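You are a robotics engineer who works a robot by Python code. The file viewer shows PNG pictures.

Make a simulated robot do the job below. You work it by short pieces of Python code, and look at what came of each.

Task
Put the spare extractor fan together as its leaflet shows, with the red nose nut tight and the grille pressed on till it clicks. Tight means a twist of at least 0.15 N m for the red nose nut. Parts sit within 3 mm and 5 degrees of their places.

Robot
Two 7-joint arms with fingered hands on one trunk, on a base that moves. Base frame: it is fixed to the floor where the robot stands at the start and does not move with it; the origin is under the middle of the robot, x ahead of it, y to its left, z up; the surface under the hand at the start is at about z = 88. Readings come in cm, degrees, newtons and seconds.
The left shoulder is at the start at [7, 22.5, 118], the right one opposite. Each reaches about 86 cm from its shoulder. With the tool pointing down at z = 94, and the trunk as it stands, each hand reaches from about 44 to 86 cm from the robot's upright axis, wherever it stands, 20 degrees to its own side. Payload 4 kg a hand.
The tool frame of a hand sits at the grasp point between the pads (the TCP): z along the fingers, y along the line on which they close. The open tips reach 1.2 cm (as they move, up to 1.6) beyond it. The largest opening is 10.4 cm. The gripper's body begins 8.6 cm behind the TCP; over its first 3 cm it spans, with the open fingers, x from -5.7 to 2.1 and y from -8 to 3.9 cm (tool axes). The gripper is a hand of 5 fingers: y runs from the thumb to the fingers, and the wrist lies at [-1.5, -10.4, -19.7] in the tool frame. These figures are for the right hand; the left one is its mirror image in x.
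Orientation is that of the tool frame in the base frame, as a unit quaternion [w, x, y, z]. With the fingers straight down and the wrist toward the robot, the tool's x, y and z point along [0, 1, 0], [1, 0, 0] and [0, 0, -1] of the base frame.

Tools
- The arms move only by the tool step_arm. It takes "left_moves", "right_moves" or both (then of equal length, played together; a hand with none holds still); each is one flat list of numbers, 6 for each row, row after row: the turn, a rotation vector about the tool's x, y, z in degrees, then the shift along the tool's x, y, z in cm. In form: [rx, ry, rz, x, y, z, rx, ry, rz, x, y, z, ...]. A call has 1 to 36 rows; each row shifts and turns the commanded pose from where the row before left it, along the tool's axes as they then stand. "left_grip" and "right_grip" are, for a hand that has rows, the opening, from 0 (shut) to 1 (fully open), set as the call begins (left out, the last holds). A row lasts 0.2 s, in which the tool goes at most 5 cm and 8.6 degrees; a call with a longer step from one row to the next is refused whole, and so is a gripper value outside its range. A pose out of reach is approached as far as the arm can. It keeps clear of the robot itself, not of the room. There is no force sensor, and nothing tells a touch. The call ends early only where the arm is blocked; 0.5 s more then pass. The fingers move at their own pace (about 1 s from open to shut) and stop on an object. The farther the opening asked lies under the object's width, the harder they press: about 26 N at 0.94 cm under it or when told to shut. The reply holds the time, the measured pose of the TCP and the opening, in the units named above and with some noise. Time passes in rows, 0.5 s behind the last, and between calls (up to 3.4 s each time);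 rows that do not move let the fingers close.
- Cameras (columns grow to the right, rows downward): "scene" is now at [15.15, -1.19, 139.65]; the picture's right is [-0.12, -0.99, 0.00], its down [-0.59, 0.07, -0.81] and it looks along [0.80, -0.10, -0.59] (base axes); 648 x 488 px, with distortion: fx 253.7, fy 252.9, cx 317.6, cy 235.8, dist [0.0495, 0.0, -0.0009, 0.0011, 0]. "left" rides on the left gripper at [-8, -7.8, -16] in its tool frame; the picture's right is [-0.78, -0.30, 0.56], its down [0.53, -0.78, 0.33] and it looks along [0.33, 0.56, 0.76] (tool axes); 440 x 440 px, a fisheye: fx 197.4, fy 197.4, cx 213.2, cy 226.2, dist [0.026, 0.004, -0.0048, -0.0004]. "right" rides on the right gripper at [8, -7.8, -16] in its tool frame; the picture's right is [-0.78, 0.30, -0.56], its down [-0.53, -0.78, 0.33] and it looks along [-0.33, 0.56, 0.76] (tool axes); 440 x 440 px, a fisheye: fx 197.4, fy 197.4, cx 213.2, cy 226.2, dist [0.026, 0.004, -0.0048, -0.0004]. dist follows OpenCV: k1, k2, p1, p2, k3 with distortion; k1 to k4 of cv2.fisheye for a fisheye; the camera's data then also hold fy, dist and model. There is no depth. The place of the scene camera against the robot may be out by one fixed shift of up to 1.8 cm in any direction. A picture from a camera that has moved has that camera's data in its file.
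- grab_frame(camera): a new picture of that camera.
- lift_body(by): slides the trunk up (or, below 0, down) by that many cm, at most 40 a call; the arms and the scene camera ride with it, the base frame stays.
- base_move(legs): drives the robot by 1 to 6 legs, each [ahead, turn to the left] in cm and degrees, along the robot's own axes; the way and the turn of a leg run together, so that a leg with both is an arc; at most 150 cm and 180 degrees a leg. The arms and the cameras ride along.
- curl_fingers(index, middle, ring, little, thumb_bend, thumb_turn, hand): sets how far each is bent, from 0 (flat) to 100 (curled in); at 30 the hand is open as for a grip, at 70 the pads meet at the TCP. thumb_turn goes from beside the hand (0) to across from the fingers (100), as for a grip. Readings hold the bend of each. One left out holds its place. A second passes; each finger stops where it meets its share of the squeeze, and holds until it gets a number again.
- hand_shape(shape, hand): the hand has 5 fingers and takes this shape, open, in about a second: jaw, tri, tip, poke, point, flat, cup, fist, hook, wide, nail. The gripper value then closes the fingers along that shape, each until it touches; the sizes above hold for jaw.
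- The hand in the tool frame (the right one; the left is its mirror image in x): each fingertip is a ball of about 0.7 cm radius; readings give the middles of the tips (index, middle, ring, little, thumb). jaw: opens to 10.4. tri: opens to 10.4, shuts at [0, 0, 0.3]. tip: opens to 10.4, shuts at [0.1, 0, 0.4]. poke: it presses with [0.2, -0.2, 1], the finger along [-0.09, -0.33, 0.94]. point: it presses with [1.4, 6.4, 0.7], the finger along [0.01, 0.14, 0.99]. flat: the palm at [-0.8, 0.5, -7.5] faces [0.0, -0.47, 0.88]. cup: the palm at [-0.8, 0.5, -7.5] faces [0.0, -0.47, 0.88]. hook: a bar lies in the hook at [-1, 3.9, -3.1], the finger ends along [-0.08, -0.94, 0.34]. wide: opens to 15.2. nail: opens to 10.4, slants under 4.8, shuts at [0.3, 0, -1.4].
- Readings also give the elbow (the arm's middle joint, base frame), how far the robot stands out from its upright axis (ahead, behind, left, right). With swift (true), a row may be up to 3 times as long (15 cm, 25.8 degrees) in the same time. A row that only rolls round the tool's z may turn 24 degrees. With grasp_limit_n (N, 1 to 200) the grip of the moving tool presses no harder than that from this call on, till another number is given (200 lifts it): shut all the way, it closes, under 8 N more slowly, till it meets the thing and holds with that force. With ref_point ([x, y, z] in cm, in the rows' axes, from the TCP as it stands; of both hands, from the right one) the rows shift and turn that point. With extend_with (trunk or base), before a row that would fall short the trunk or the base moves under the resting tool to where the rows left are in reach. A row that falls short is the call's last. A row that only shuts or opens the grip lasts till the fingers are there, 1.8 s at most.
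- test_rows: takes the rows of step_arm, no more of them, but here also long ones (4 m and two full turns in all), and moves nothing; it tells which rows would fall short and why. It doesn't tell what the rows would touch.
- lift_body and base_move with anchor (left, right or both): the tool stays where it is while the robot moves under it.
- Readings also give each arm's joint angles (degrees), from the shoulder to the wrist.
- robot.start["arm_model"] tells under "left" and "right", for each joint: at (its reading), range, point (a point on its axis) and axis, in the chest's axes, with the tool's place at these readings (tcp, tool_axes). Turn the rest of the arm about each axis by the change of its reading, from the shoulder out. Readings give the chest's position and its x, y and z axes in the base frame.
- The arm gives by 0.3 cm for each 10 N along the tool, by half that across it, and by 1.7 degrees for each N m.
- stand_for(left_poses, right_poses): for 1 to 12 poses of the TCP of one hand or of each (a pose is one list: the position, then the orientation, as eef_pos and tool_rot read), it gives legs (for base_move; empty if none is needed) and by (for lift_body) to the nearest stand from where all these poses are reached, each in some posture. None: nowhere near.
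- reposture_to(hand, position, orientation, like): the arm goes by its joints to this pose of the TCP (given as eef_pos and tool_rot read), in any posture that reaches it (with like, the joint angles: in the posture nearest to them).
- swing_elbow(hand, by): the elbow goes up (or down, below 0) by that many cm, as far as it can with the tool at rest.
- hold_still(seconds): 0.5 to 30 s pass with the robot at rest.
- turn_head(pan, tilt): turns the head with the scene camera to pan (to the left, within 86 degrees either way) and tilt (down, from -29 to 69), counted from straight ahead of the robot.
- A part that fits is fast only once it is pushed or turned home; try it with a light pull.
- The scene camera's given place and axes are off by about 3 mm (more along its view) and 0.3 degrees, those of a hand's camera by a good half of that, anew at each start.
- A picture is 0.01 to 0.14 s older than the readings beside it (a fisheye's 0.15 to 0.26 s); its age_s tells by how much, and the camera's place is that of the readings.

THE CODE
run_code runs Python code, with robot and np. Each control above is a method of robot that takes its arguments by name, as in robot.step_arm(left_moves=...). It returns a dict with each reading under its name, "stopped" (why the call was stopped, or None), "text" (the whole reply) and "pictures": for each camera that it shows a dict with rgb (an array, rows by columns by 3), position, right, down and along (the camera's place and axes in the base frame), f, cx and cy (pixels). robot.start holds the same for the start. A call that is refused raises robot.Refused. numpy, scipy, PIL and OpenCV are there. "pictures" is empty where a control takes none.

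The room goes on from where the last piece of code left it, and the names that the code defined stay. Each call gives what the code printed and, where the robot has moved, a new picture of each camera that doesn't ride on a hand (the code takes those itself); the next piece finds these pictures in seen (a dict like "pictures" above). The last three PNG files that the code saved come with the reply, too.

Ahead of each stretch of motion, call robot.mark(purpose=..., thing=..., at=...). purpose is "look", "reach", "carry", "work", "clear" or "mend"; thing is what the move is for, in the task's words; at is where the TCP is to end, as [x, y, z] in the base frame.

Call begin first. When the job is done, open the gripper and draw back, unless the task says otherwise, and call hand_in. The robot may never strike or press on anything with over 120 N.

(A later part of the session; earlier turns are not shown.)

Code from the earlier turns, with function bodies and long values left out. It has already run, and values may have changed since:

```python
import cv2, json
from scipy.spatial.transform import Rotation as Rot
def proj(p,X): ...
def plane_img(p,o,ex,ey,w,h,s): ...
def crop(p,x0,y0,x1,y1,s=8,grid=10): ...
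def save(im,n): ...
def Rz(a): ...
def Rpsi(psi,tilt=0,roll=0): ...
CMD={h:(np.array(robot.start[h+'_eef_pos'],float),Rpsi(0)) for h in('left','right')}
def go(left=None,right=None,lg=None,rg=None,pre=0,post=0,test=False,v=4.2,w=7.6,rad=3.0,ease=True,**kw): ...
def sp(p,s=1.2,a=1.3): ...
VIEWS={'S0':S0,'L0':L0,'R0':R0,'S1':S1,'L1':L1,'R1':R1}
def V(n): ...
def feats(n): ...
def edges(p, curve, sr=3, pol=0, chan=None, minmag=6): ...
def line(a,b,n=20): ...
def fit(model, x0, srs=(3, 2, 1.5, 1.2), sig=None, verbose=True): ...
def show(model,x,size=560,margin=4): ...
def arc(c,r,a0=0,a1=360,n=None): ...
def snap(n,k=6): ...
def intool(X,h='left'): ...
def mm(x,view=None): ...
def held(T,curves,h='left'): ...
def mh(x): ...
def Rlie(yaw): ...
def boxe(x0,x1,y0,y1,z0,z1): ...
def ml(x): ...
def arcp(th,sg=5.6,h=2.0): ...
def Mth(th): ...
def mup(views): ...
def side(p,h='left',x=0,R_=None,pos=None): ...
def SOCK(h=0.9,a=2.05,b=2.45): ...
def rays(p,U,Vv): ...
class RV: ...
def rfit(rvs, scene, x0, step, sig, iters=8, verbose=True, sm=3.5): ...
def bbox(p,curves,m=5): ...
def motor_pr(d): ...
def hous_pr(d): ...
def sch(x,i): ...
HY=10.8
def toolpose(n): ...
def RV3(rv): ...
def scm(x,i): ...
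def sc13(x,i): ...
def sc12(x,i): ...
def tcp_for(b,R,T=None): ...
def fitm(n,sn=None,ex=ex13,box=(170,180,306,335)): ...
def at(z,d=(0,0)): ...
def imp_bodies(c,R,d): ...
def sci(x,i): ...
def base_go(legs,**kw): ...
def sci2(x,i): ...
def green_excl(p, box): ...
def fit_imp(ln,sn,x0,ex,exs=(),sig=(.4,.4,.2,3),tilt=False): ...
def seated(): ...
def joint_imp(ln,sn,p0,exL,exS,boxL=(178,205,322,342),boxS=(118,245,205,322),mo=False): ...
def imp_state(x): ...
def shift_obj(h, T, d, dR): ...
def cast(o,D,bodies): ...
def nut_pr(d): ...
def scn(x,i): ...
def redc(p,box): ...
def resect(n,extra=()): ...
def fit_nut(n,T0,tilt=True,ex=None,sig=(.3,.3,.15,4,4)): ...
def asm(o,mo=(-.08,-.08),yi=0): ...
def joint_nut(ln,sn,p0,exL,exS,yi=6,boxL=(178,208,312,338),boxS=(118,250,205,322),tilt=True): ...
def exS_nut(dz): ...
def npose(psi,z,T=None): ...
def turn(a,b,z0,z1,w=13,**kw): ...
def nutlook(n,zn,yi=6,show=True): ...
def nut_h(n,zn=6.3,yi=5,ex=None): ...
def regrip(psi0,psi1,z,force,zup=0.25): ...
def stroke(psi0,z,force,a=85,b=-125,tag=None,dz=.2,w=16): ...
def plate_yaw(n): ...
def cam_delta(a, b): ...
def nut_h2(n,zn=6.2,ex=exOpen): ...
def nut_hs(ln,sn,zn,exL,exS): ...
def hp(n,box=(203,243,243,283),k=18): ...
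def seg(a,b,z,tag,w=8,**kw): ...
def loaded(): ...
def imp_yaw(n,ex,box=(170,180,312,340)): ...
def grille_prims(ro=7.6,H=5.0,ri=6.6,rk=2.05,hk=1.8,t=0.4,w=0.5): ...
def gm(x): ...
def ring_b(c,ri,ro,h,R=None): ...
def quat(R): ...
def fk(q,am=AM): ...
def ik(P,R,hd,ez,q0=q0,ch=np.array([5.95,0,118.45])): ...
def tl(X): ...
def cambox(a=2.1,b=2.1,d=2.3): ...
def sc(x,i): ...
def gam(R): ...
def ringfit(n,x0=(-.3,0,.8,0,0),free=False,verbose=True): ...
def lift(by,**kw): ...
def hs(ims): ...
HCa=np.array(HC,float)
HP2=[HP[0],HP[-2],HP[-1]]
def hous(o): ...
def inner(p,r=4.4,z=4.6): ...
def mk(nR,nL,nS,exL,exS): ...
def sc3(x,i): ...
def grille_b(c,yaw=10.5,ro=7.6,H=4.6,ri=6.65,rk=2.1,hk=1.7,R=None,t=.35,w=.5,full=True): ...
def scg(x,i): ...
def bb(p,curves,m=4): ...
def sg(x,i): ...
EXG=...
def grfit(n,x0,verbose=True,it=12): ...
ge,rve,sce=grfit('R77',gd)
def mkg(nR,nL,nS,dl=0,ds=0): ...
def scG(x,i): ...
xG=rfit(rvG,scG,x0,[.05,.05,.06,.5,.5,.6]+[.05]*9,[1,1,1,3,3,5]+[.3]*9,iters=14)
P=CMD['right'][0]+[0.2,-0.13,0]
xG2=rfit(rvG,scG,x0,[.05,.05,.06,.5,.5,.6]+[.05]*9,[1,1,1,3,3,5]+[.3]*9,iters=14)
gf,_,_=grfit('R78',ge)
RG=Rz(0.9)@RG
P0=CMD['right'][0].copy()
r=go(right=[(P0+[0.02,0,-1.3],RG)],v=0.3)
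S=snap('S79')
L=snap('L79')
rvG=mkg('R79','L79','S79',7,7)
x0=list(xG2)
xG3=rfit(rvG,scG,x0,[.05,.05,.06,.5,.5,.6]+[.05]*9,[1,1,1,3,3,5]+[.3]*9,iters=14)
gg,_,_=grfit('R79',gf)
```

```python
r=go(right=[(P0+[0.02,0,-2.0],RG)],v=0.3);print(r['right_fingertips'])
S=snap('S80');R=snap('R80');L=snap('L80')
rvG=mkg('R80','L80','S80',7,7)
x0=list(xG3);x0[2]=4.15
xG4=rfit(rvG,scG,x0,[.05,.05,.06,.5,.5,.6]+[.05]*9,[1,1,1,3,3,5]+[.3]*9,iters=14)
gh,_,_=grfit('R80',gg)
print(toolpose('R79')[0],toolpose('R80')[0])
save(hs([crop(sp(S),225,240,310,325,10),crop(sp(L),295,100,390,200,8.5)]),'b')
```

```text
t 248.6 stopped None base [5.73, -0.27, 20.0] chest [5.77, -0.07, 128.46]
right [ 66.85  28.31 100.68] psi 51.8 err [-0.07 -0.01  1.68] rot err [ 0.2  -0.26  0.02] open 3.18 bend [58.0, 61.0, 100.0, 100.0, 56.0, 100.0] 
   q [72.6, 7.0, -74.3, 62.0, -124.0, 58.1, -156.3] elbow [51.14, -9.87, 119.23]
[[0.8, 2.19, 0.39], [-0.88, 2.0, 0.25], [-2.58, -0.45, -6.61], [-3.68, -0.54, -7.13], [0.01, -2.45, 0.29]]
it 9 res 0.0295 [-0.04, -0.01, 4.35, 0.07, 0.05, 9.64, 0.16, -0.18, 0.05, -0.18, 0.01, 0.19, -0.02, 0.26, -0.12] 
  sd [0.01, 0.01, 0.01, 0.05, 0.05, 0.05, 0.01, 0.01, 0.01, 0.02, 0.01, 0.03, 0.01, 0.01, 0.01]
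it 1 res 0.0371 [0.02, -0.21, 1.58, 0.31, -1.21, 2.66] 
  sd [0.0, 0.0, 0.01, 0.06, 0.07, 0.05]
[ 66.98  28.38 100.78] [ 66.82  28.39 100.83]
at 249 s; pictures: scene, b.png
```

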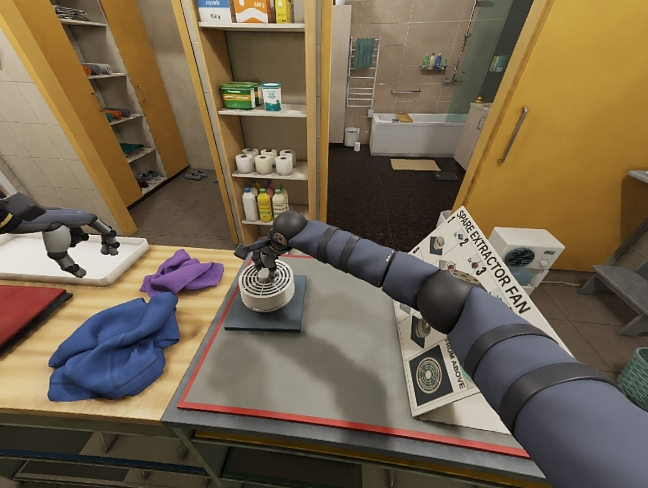

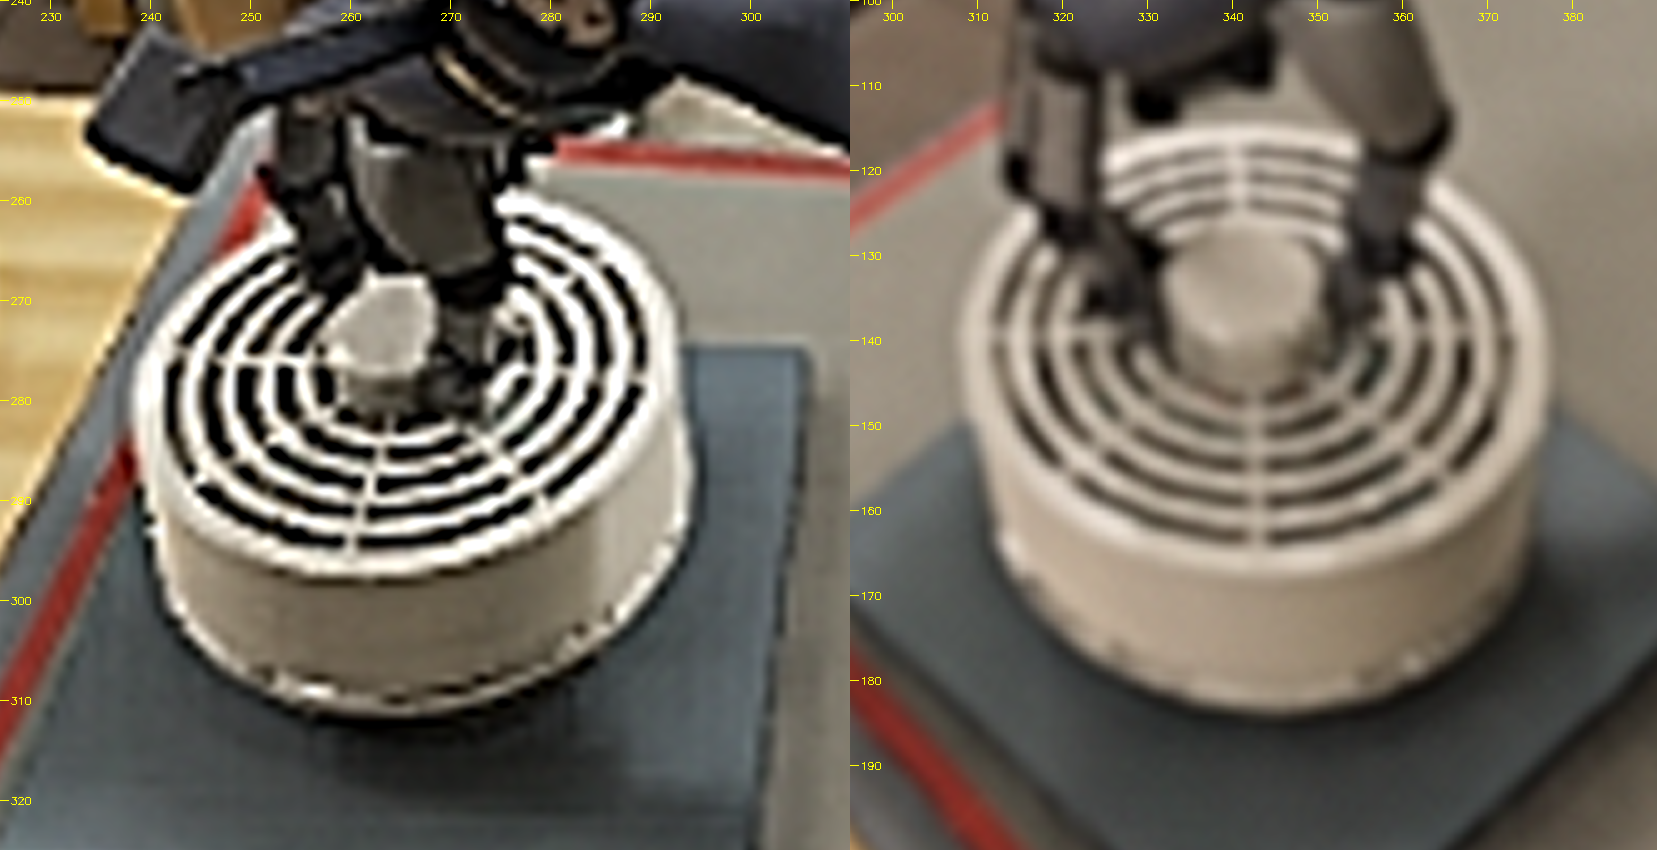

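```python
r=go(right=[(P0+[0.02,0,0.27],RG)],v=0.6);print(r['right_fingertips'])
S=snap('S81');R=snap('R81');L=snap('L81')
rvG=mkg('R81','L81','S81',6,6)
x0=list(xG4);x0[2]=4.5
xG5=rfit(rvG,scG,x0,[.05,.05,.06,.5,.5,.6]+[.05]*9,[1,1,1,3,3,5]+[.3]*9,iters=14)
gi,_,_=grfit('R81',gh)
print(toolpose('R80')[0],toolpose('R81')[0])
save(hs([crop(sp(S),225,240,310,325,10),crop(sp(L),295,100,390,200,8.5)]),'b')
```

```text
t 250.0 stopped None base [5.73, -0.27, 20.0] chest [6.12, -0.03, 128.43]
right [ 66.88  28.21 100.98] psi 51.9 err [-0.04 -0.11 -0.29] rot err [-0.3   0.03  0.14] open 3.15 bend [58.0, 61.0, 100.0, 100.0, 56.0, 100.0] 
   q [73.1, 7.5, -74.5, 63.1, -123.7, 59.1, -155.7] elbow [50.89, -10.06, 119.21]
[[0.9, 2.28, 0.45], [-0.88, 2.0, 0.25], [-2.58, -0.45, -6.61], [-3.68, -0.54, -7.13], [0.01, -2.45, 0.29]]
it 6 res 0.0301 [-0.04, -0.01, 4.37, -0.02, 0.1, 9.62, 0.14, -0.19, 0.05, -0.05, 0.07, 0.2, -0.04, 0.25, -0.12] 
  sd [0.01, 0.01, 0.01, 0.05, 0.05, 0.05, 0.01, 0.01, 0.01, 0.02, 0.01, 0.03, 0.01, 0.01, 0.01]
it 3 res 0.0372 [0.05, -0.19, 1.63, -0.1, -1.11, 2.71] 
  sd [0.0, 0.0, 0.01, 0.06, 0.07, 0.05]
[ 66.82  28.39 100.83] [ 66.83  28.35 100.92]
at 250 s; pictures: scene, b.png
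```

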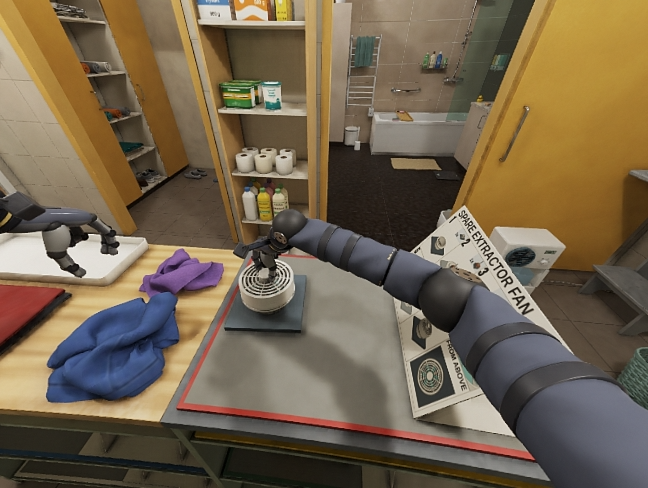

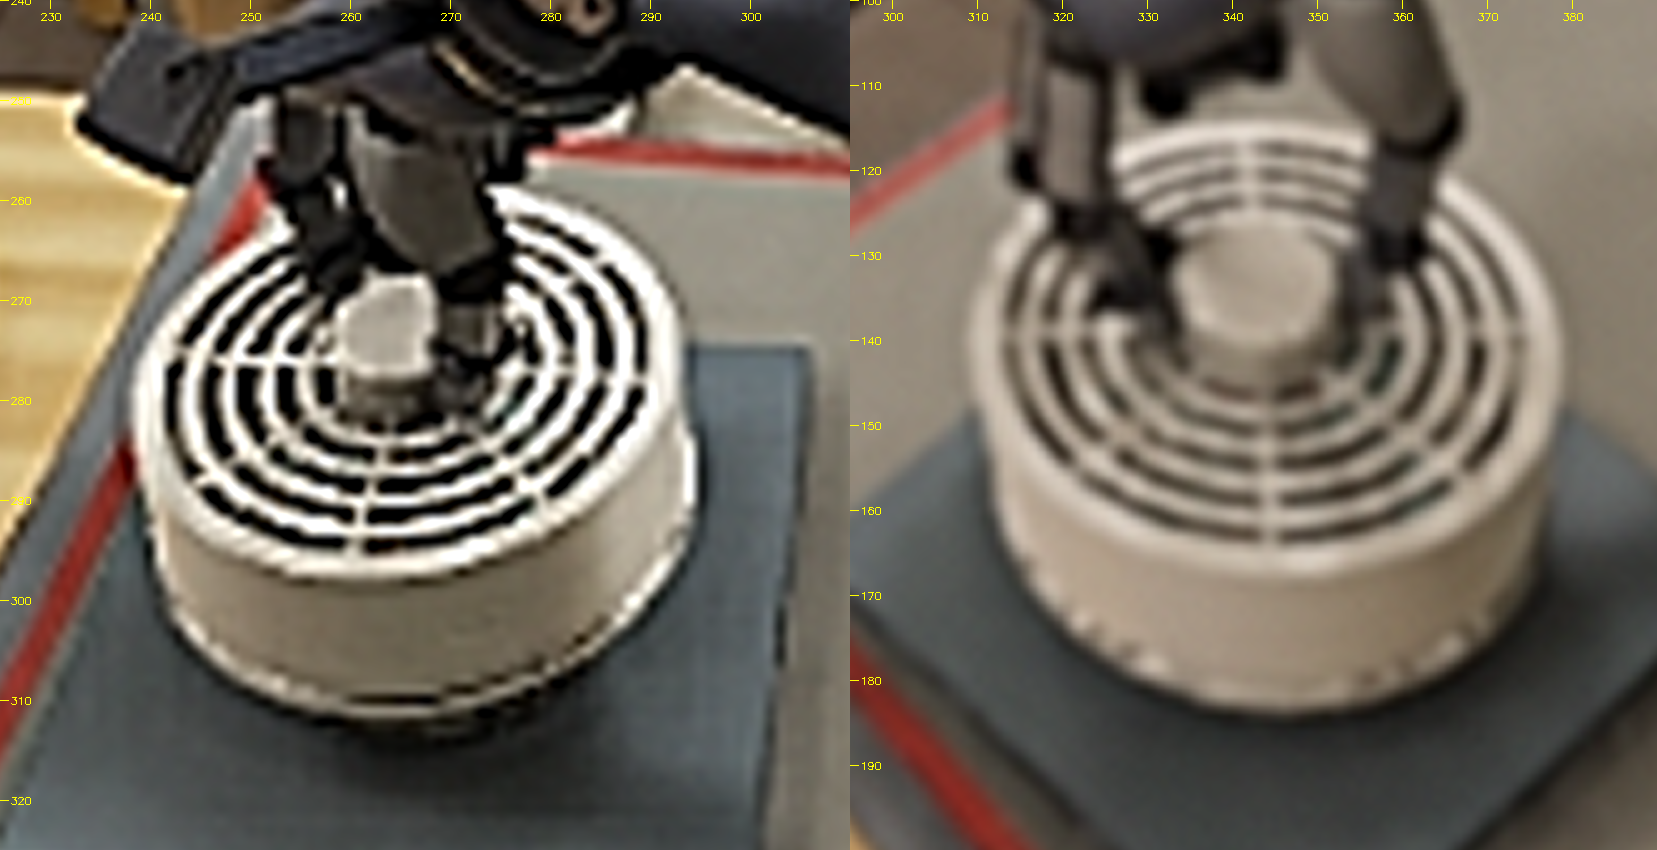

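```python
def scH(x,i):
    o=x[6+3*i:9+3*i];Rg=Rot.from_rotvec([x[3],x[4],0],degrees=True).as_matrix();H=x[15]
    return [(HCa+o,Rz(HY),HP2),ring_b(HCa+o+[.04,0,3.92],5.68,6.41,.88)]+grille_b(HCa+o+x[:3]+[0,0,4.45-H],x[5],x[16],H,6.52,2.05,1.5,R=Rg,w=.55)
rv7=mkg('R77','L77','S77')
xH=rfit(rv7,scH,list(xG)+[4.45,7.34],[.05,.05,.06,.5,.5,.6]+[.05]*9+[.06,.04],[1,1,1,3,3,5]+[.3]*9+[1,1],iters=8)
xH2=rfit(rvG,scH,list(xG5)+[4.55,7.34],[.05,.05,.06,.5,.5,.6]+[.05]*9+[.06,.04],[1,1,1,3,3,5]+[.3]*9+[1,1],iters=8)
# unrolled skirt: z against azimuth on the cylinder r=7.34
def unroll(n,o,a0,a1,r=7.34,z0=2.8,z1=9.2,s=60):
    p=V(n);a=np.radians(np.linspace(a0,a1,500));z=np.linspace(z1,z0,int((z1-z0)*s))
    X=HCa+o+np.stack(np.broadcast_arrays(r*np.cos(a)[None],r*np.sin(a)[None],z[:,None]),-1)
    m=proj(p,X).astype(np.float32);im=cv2.remap(p['rgb'],m[...,0],m[...,1],cv2.INTER_CUBIC)
    for k in np.arange(3,9.1,.5):
        y=int((z1-k)*s);cv2.line(im,(0,y),(10,y),(0,255,0),1);cv2.putText(im,'%.1f'%k,(12,y+4),0,.4,(0,255,0),1)
    return im
ims=[unroll(n,xx[12:15],140,260) for n,xx in(('S77',xG),('S78',xG2),('S81',xG5))]
ims2=[unroll(n,xx[9:12],85,205) for n,xx in(('L77',xG),('L78',xG2),('L81',xG5))]
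save(np.vstack([hs(ims),hs(ims2)]),'a')
o=np.array([88,-20.7,115.4]);ex=np.array([47.7,-25.5,115.4])-o;ey=np.array([87.3,-5.6,88.6])-o;ex/=np.linalg.norm(ex);ey/=np.linalg.norm(ey)
save(hs([plane_img(sp(V(n)),o+ex*20+ey*18,ex,ey,11,11,50) for n in ['R0','S61','S67']]),'b')
```

```text
it 6 res 0.0285 [-0.21, 0.13, 5.98, 0.02, 0.11, 11.63, 0.32, -0.05, 0.02, -0.05, 0.05, 0.17, -0.03, 0.33, -0.16, 4.68, 7.31] 
  sd [0.01, 0.01, 0.01, 0.05, 0.05, 0.05, 0.01, 0.01, 0.01, 0.02, 0.01, 0.03, 0.01, 0.01, 0.01, 0.02, 0.0]
it 2 res 0.0297 [-0.03, -0.02, 4.37, -0.04, 0.01, 9.6, 0.14, -0.19, 0.05, -0.05, 0.08, 0.21, -0.04, 0.25, -0.12, 4.61, 7.31] 
  sd [0.01, 0.01, 0.01, 0.05, 0.05, 0.05, 0.01, 0.01, 0.01, 0.02, 0.01, 0.03, 0.01, 0.01, 0.01, 0.06, 0.0]
at 250 s; pictures: a.png, b.png
```

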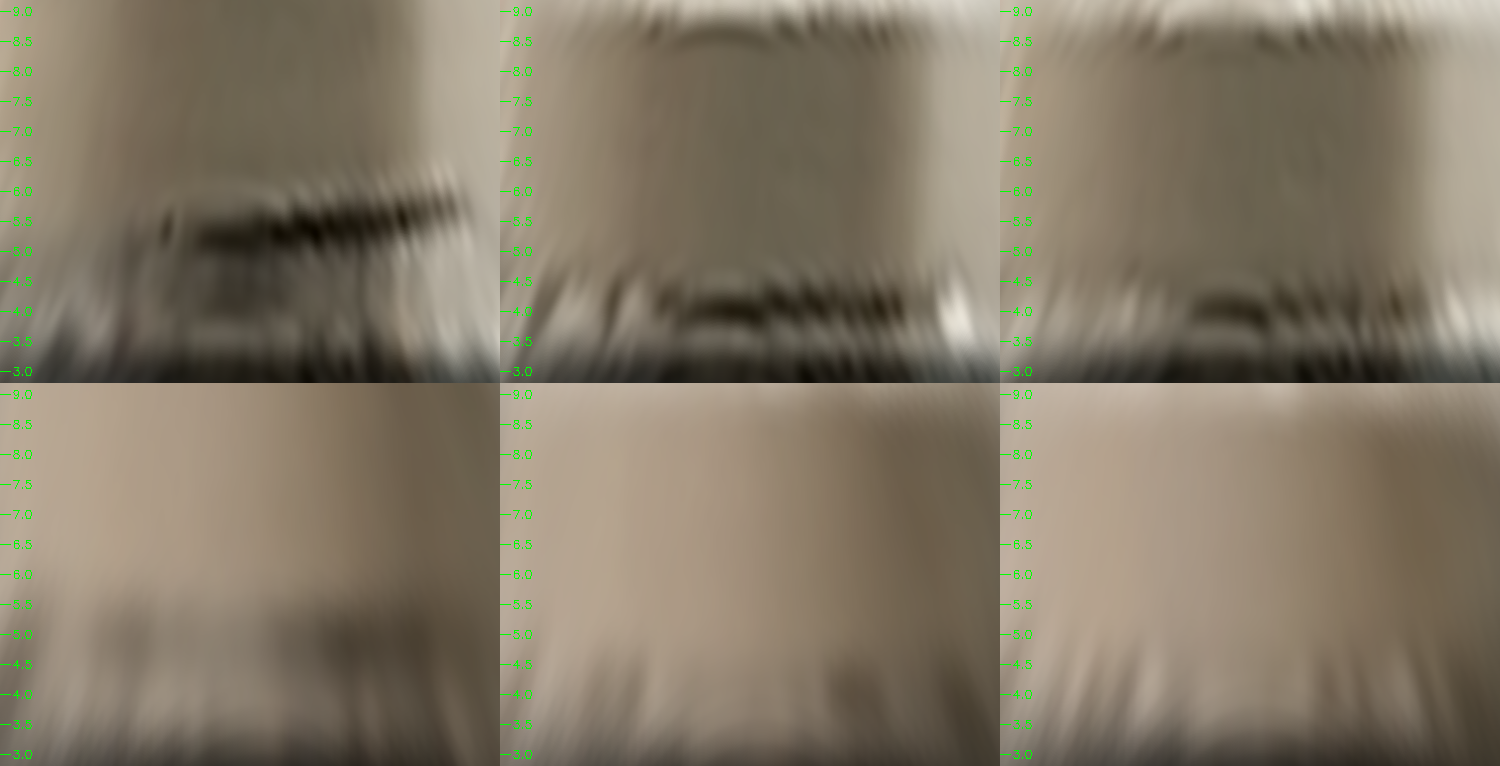

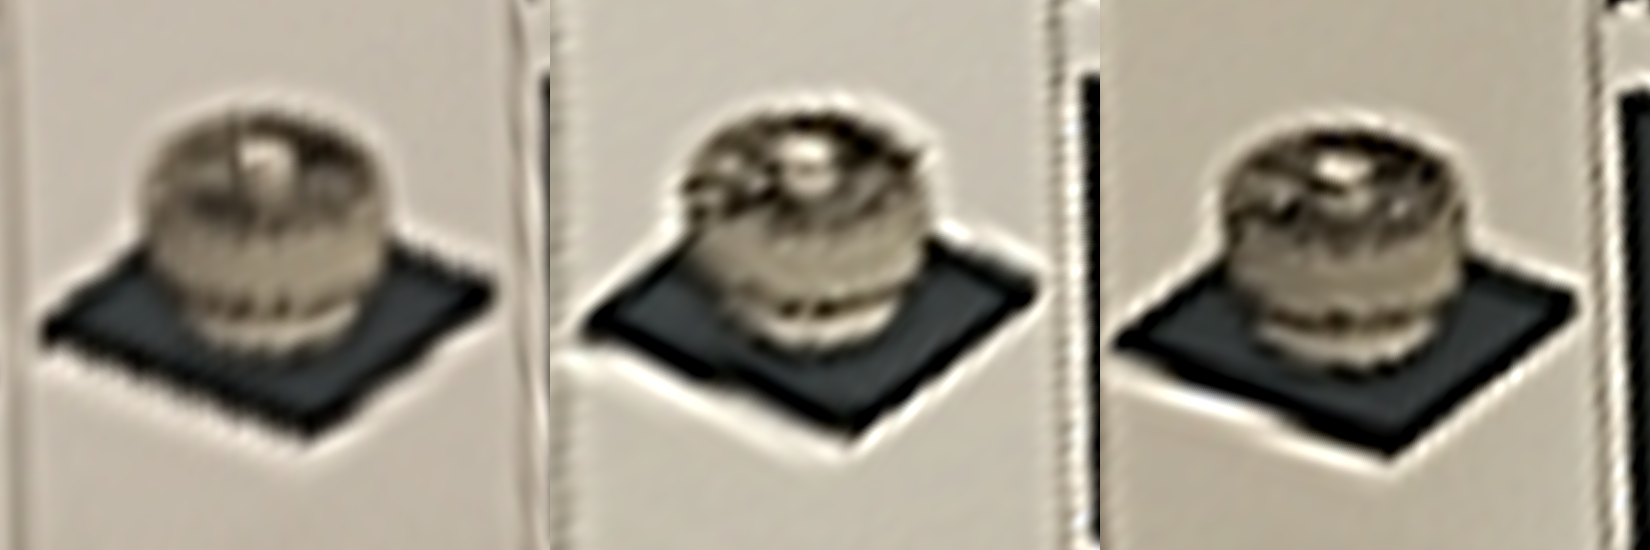

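```python
def shiftof(a,b,box):
    x0,y0,x1,y1=box
    A=cv2.cvtColor(VIEWS[a]['rgb'],cv2.COLOR_RGB2GRAY).astype(np.float32)[y0:y1,x0:x1];B=cv2.cvtColor(VIEWS[b]['rgb'],cv2.COLOR_RGB2GRAY).astype(np.float32)[y0:y1,x0:x1]
    W=np.eye(2,3,dtype=np.float32)
    _,W=cv2.findTransformECC(A,B,W,cv2.MOTION_TRANSLATION,(3,200,1e-7),None,3);return W[:,2].round(3)
for k,f in (('78','free'),('79','press 34'),('80','press 56'),('81','pull')):
    print(k,f,'L',shiftof('L77','L'+k,(230,250,380,380)),'S',shiftof('S77','S'+k,(40,290,220,420)),'S far',shiftof('S77','S'+k,(190,20,420,200)),'R bg',shiftof('R78','R'+k,(40,120,200,192)))
```

```text
78 free L [ 0.02 -0.03] S [-0.01 -0.  ] S far [ 0. -0.] R bg [-0.  0.]
79 press 34 L [-0.42 -0.38] S [ 0.59 -0.43] S far [-0.06  0.67] R bg [ 1.09 -0.07]
80 press 56 L [-0.74 -0.78] S [ 0.96 -0.77] S far [-0.04  1.13] R bg [0.99 0.1 ]
81 pull L [0.18 0.02] S [-0.13  0.07] S far [ 0.09 -0.24] R bg [ 1.36 -0.88]
at 250 s; pictures: none, as the robot has not moved
```

```python
robot.mark(purpose='clear',thing='grille',at=[64,25,114])
Pn=P0+[0.02,0,-0.08]
r=go(right=[(Pn,RG)],rg=0.6,post=2,v=0.5)
r=go(right=[(Pn+[0,0,5],RG),(np.array([64,25,114.]),Rpsi(48))],left=[(CMD['left'][0],CMD['left'][1])],rg=1.0,lg=1.0,v=3.5)
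S=snap('S82');R=snap('R82');L=snap('L82')
save(hs([crop(sp(S),215,235,315,340,8),crop(sp(L),290,95,400,205,7.6)]),'a')
save(cv2.resize(sp(R)['rgb'],(1000,1000),interpolation=cv2.INTER_CUBIC),'b')
```

```text
t 251.2 stopped None base [5.73, -0.27, 20.0] chest [6.08, -0.04, 128.47]
right [ 66.8   28.41 101.  ] psi 51.8 err [-0.12  0.09  0.08] rot err [-0.34 -0.07  0.03] open 6.13 bend [46.0, 47.0, 98.0, 99.0, 47.0, 100.0] 
   q [73.2, 7.4, -74.5, 63.0, -123.8, 58.9, -155.7] elbow [50.51, -10.14, 119.2]
t 252.8 stopped None base [5.73, -0.27, 20.0] chest [6.21, -0.0, 128.25]
left [ 48.87  53.97 115.9 ] psi 4.8 err [ 0.12 -0.13  0.05] rot err [-0.42  0.39 -0.22] open 9.76 bend [32.0, 30.0, 95.0, 96.0, 34.0, 98.0] 
   q [114.5, 67.6, -108.9, 95.0, 91.8, -57.2, 13.4] elbow [7.4, 56.14, 133.41]
right [ 63.82  25.02 113.94] psi 48.7 err [-0.18  0.02 -0.06] rot err [-0.07  0.15  0.67] open 9.71 bend [31.0, 30.0, 95.0, 96.0, 33.0, 97.0] 
   q [83.6, 13.5, -70.4, 79.5, -120.4, 75.8, -145.6] elbow [52.8, -13.22, 125.39]
at 261 s; pictures: scene, a.png, b.png
```

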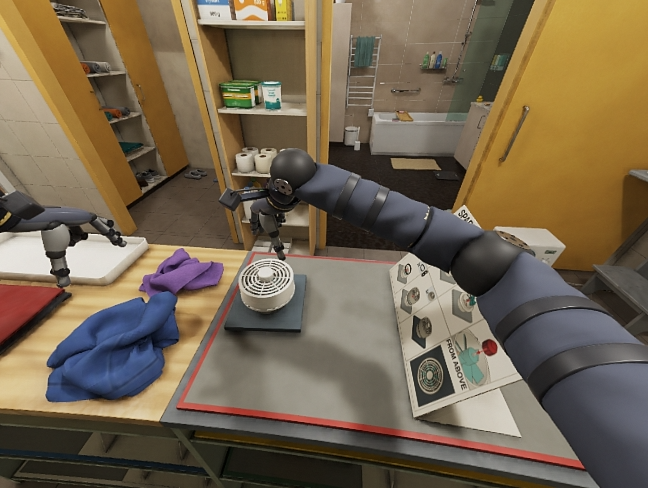

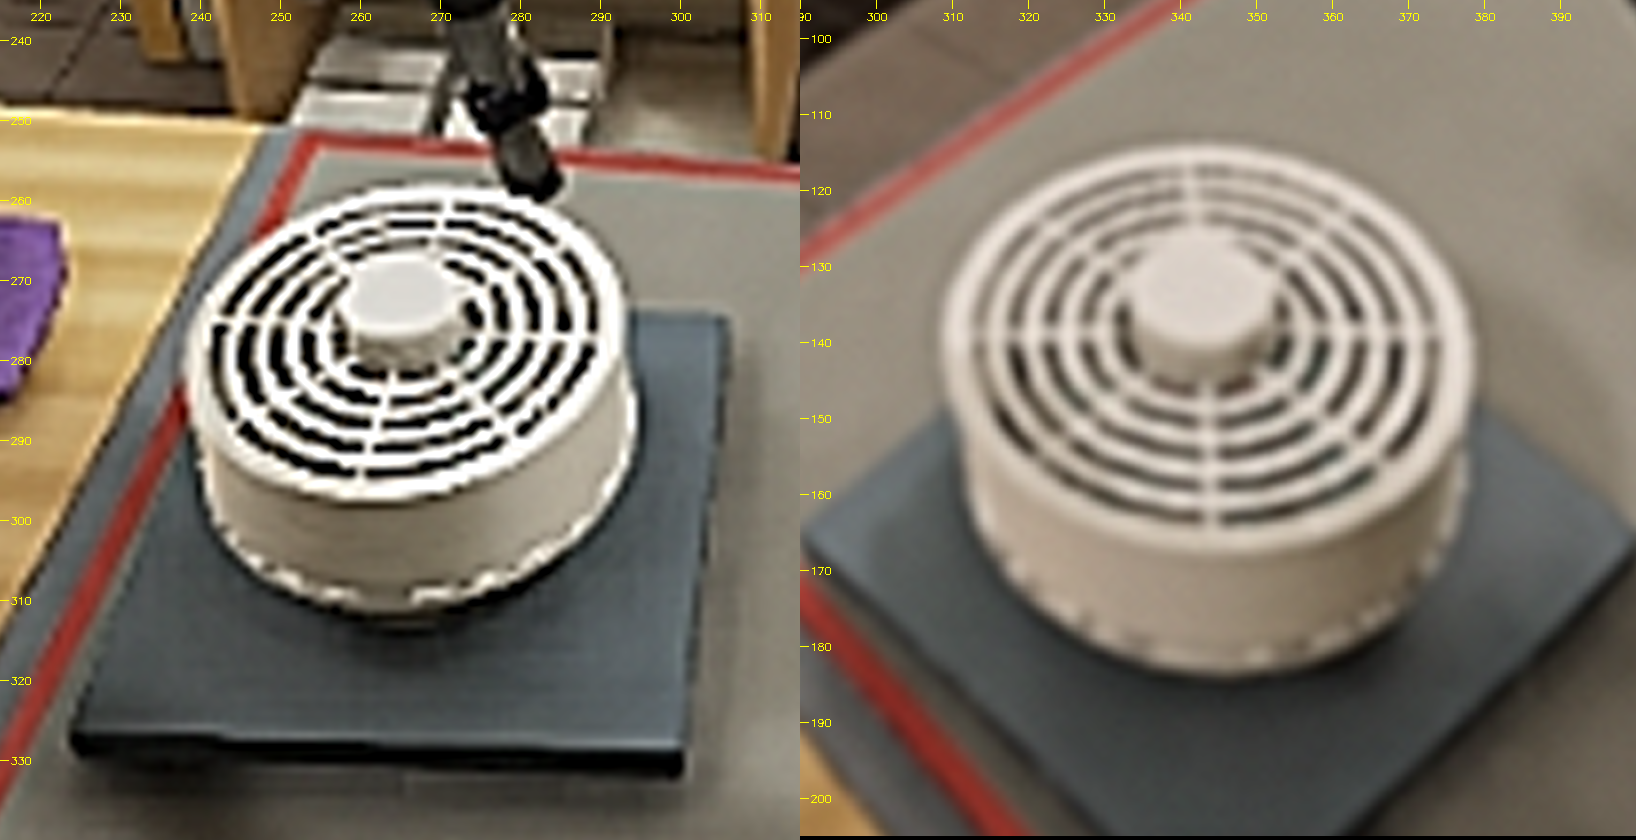

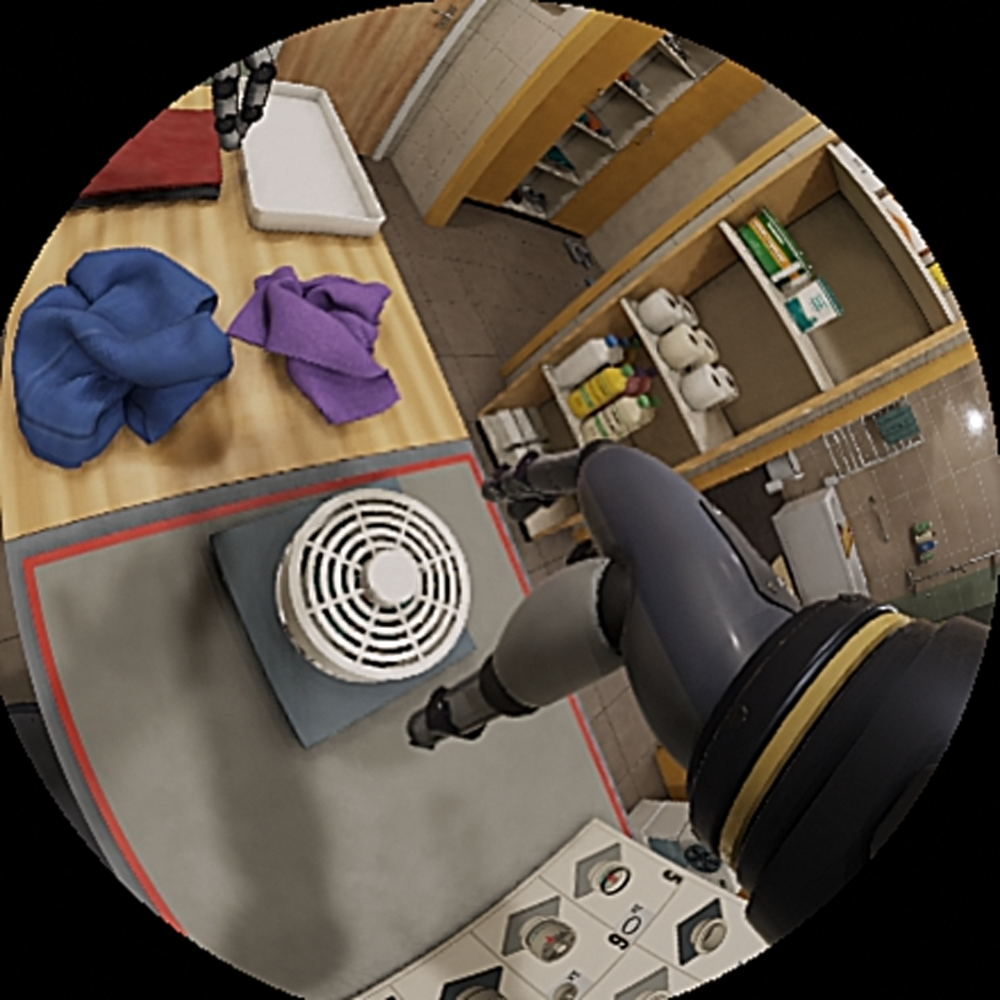

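```python
R,L,S=V('R82'),V('L82'),V('S82')
rvF=[RV(R,(88,205,215,335),[np.array([[176,300],[215,285],[215,340],[176,340]])]),RV(L,(296,105,392,196),[]),RV(S,(222,254,310,334),[np.array([[272,245],[290,245],[288,262],[274,262]])])]
x0=list(xH2);x0[15]=4.68;x0[6:9]=[.05,-.1,.05]
xF=rfit(rvF,scH,x0,[.05,.05,.06,.5,.5,.6]+[.05]*9+[0,0],[1,1,1,3,3,5]+[.3]*9+[1,1],iters=12)
print('skirt bottom over flange',xF[2]+4.45-4.68-3.92,'spokes vs plate',xF[5]-HY)
print('leaflet shift px',shiftof('S67','S82',(385,330,470,425)),'table',shiftof('S67','S82',(40,290,220,420)))
save(hs([v.pic(scH(xF,i),600) for i,v in enumerate(rvF)]),'a')
```

```text
it 5 res 0.0303 [-0.03, -0.04, 4.34, 0.09, 0.1, 9.61, 0.13, -0.22, -0.0, -0.2, 0.1, 0.2, -0.04, 0.29, -0.09, 4.68, 7.31] 
  sd [0.01, 0.01, 0.01, 0.05, 0.04, 0.08, 0.01, 0.01, 0.01, 0.01, 0.01, 0.02, 0.01, 0.01, 0.01, 0.0, 0.0]
skirt bottom over flange 0.1869725211309703 spokes vs plate -1.1909187839121103
leaflet shift px [-0.28  0.23] table [-0.04  0.37]
at 261 s; pictures: a.png
```

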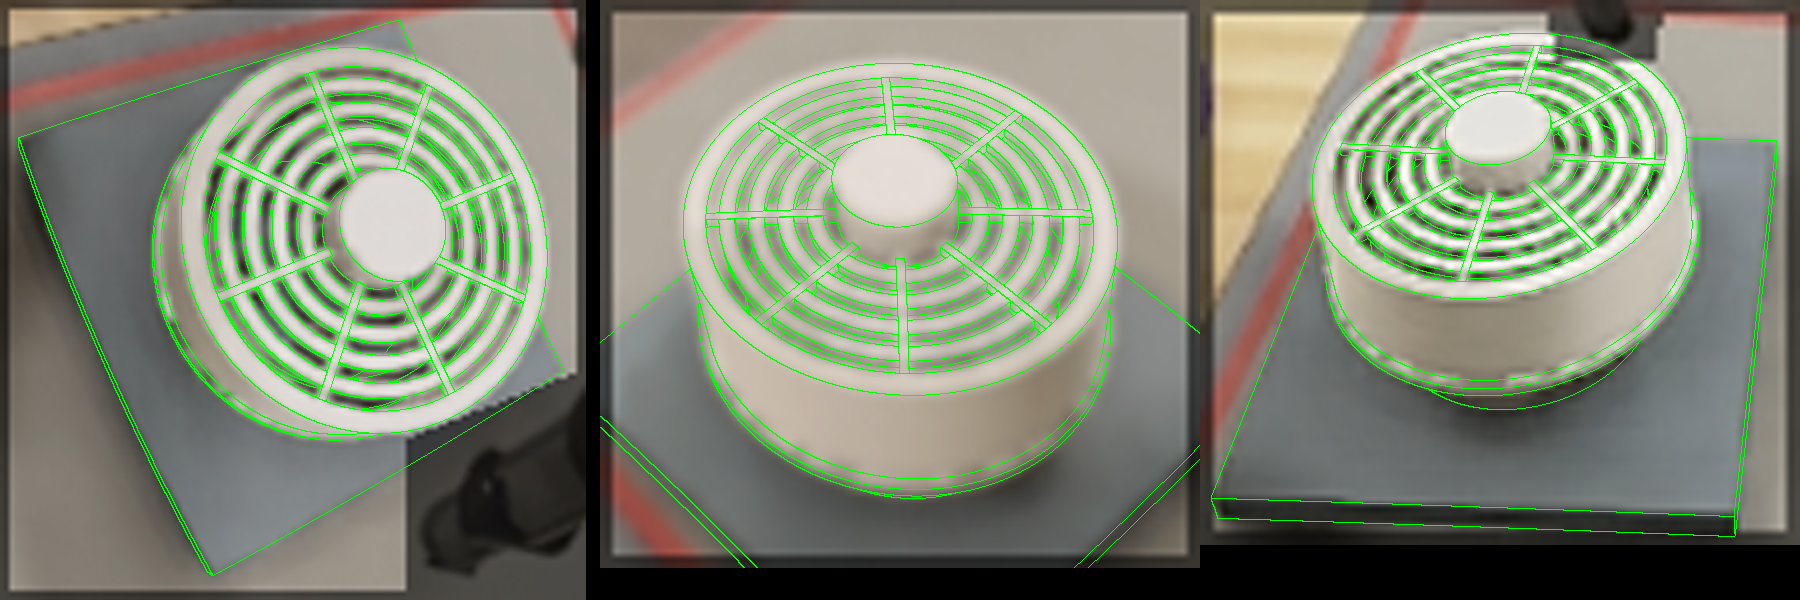

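Request:
hand_in()

```text
Handed in.
```

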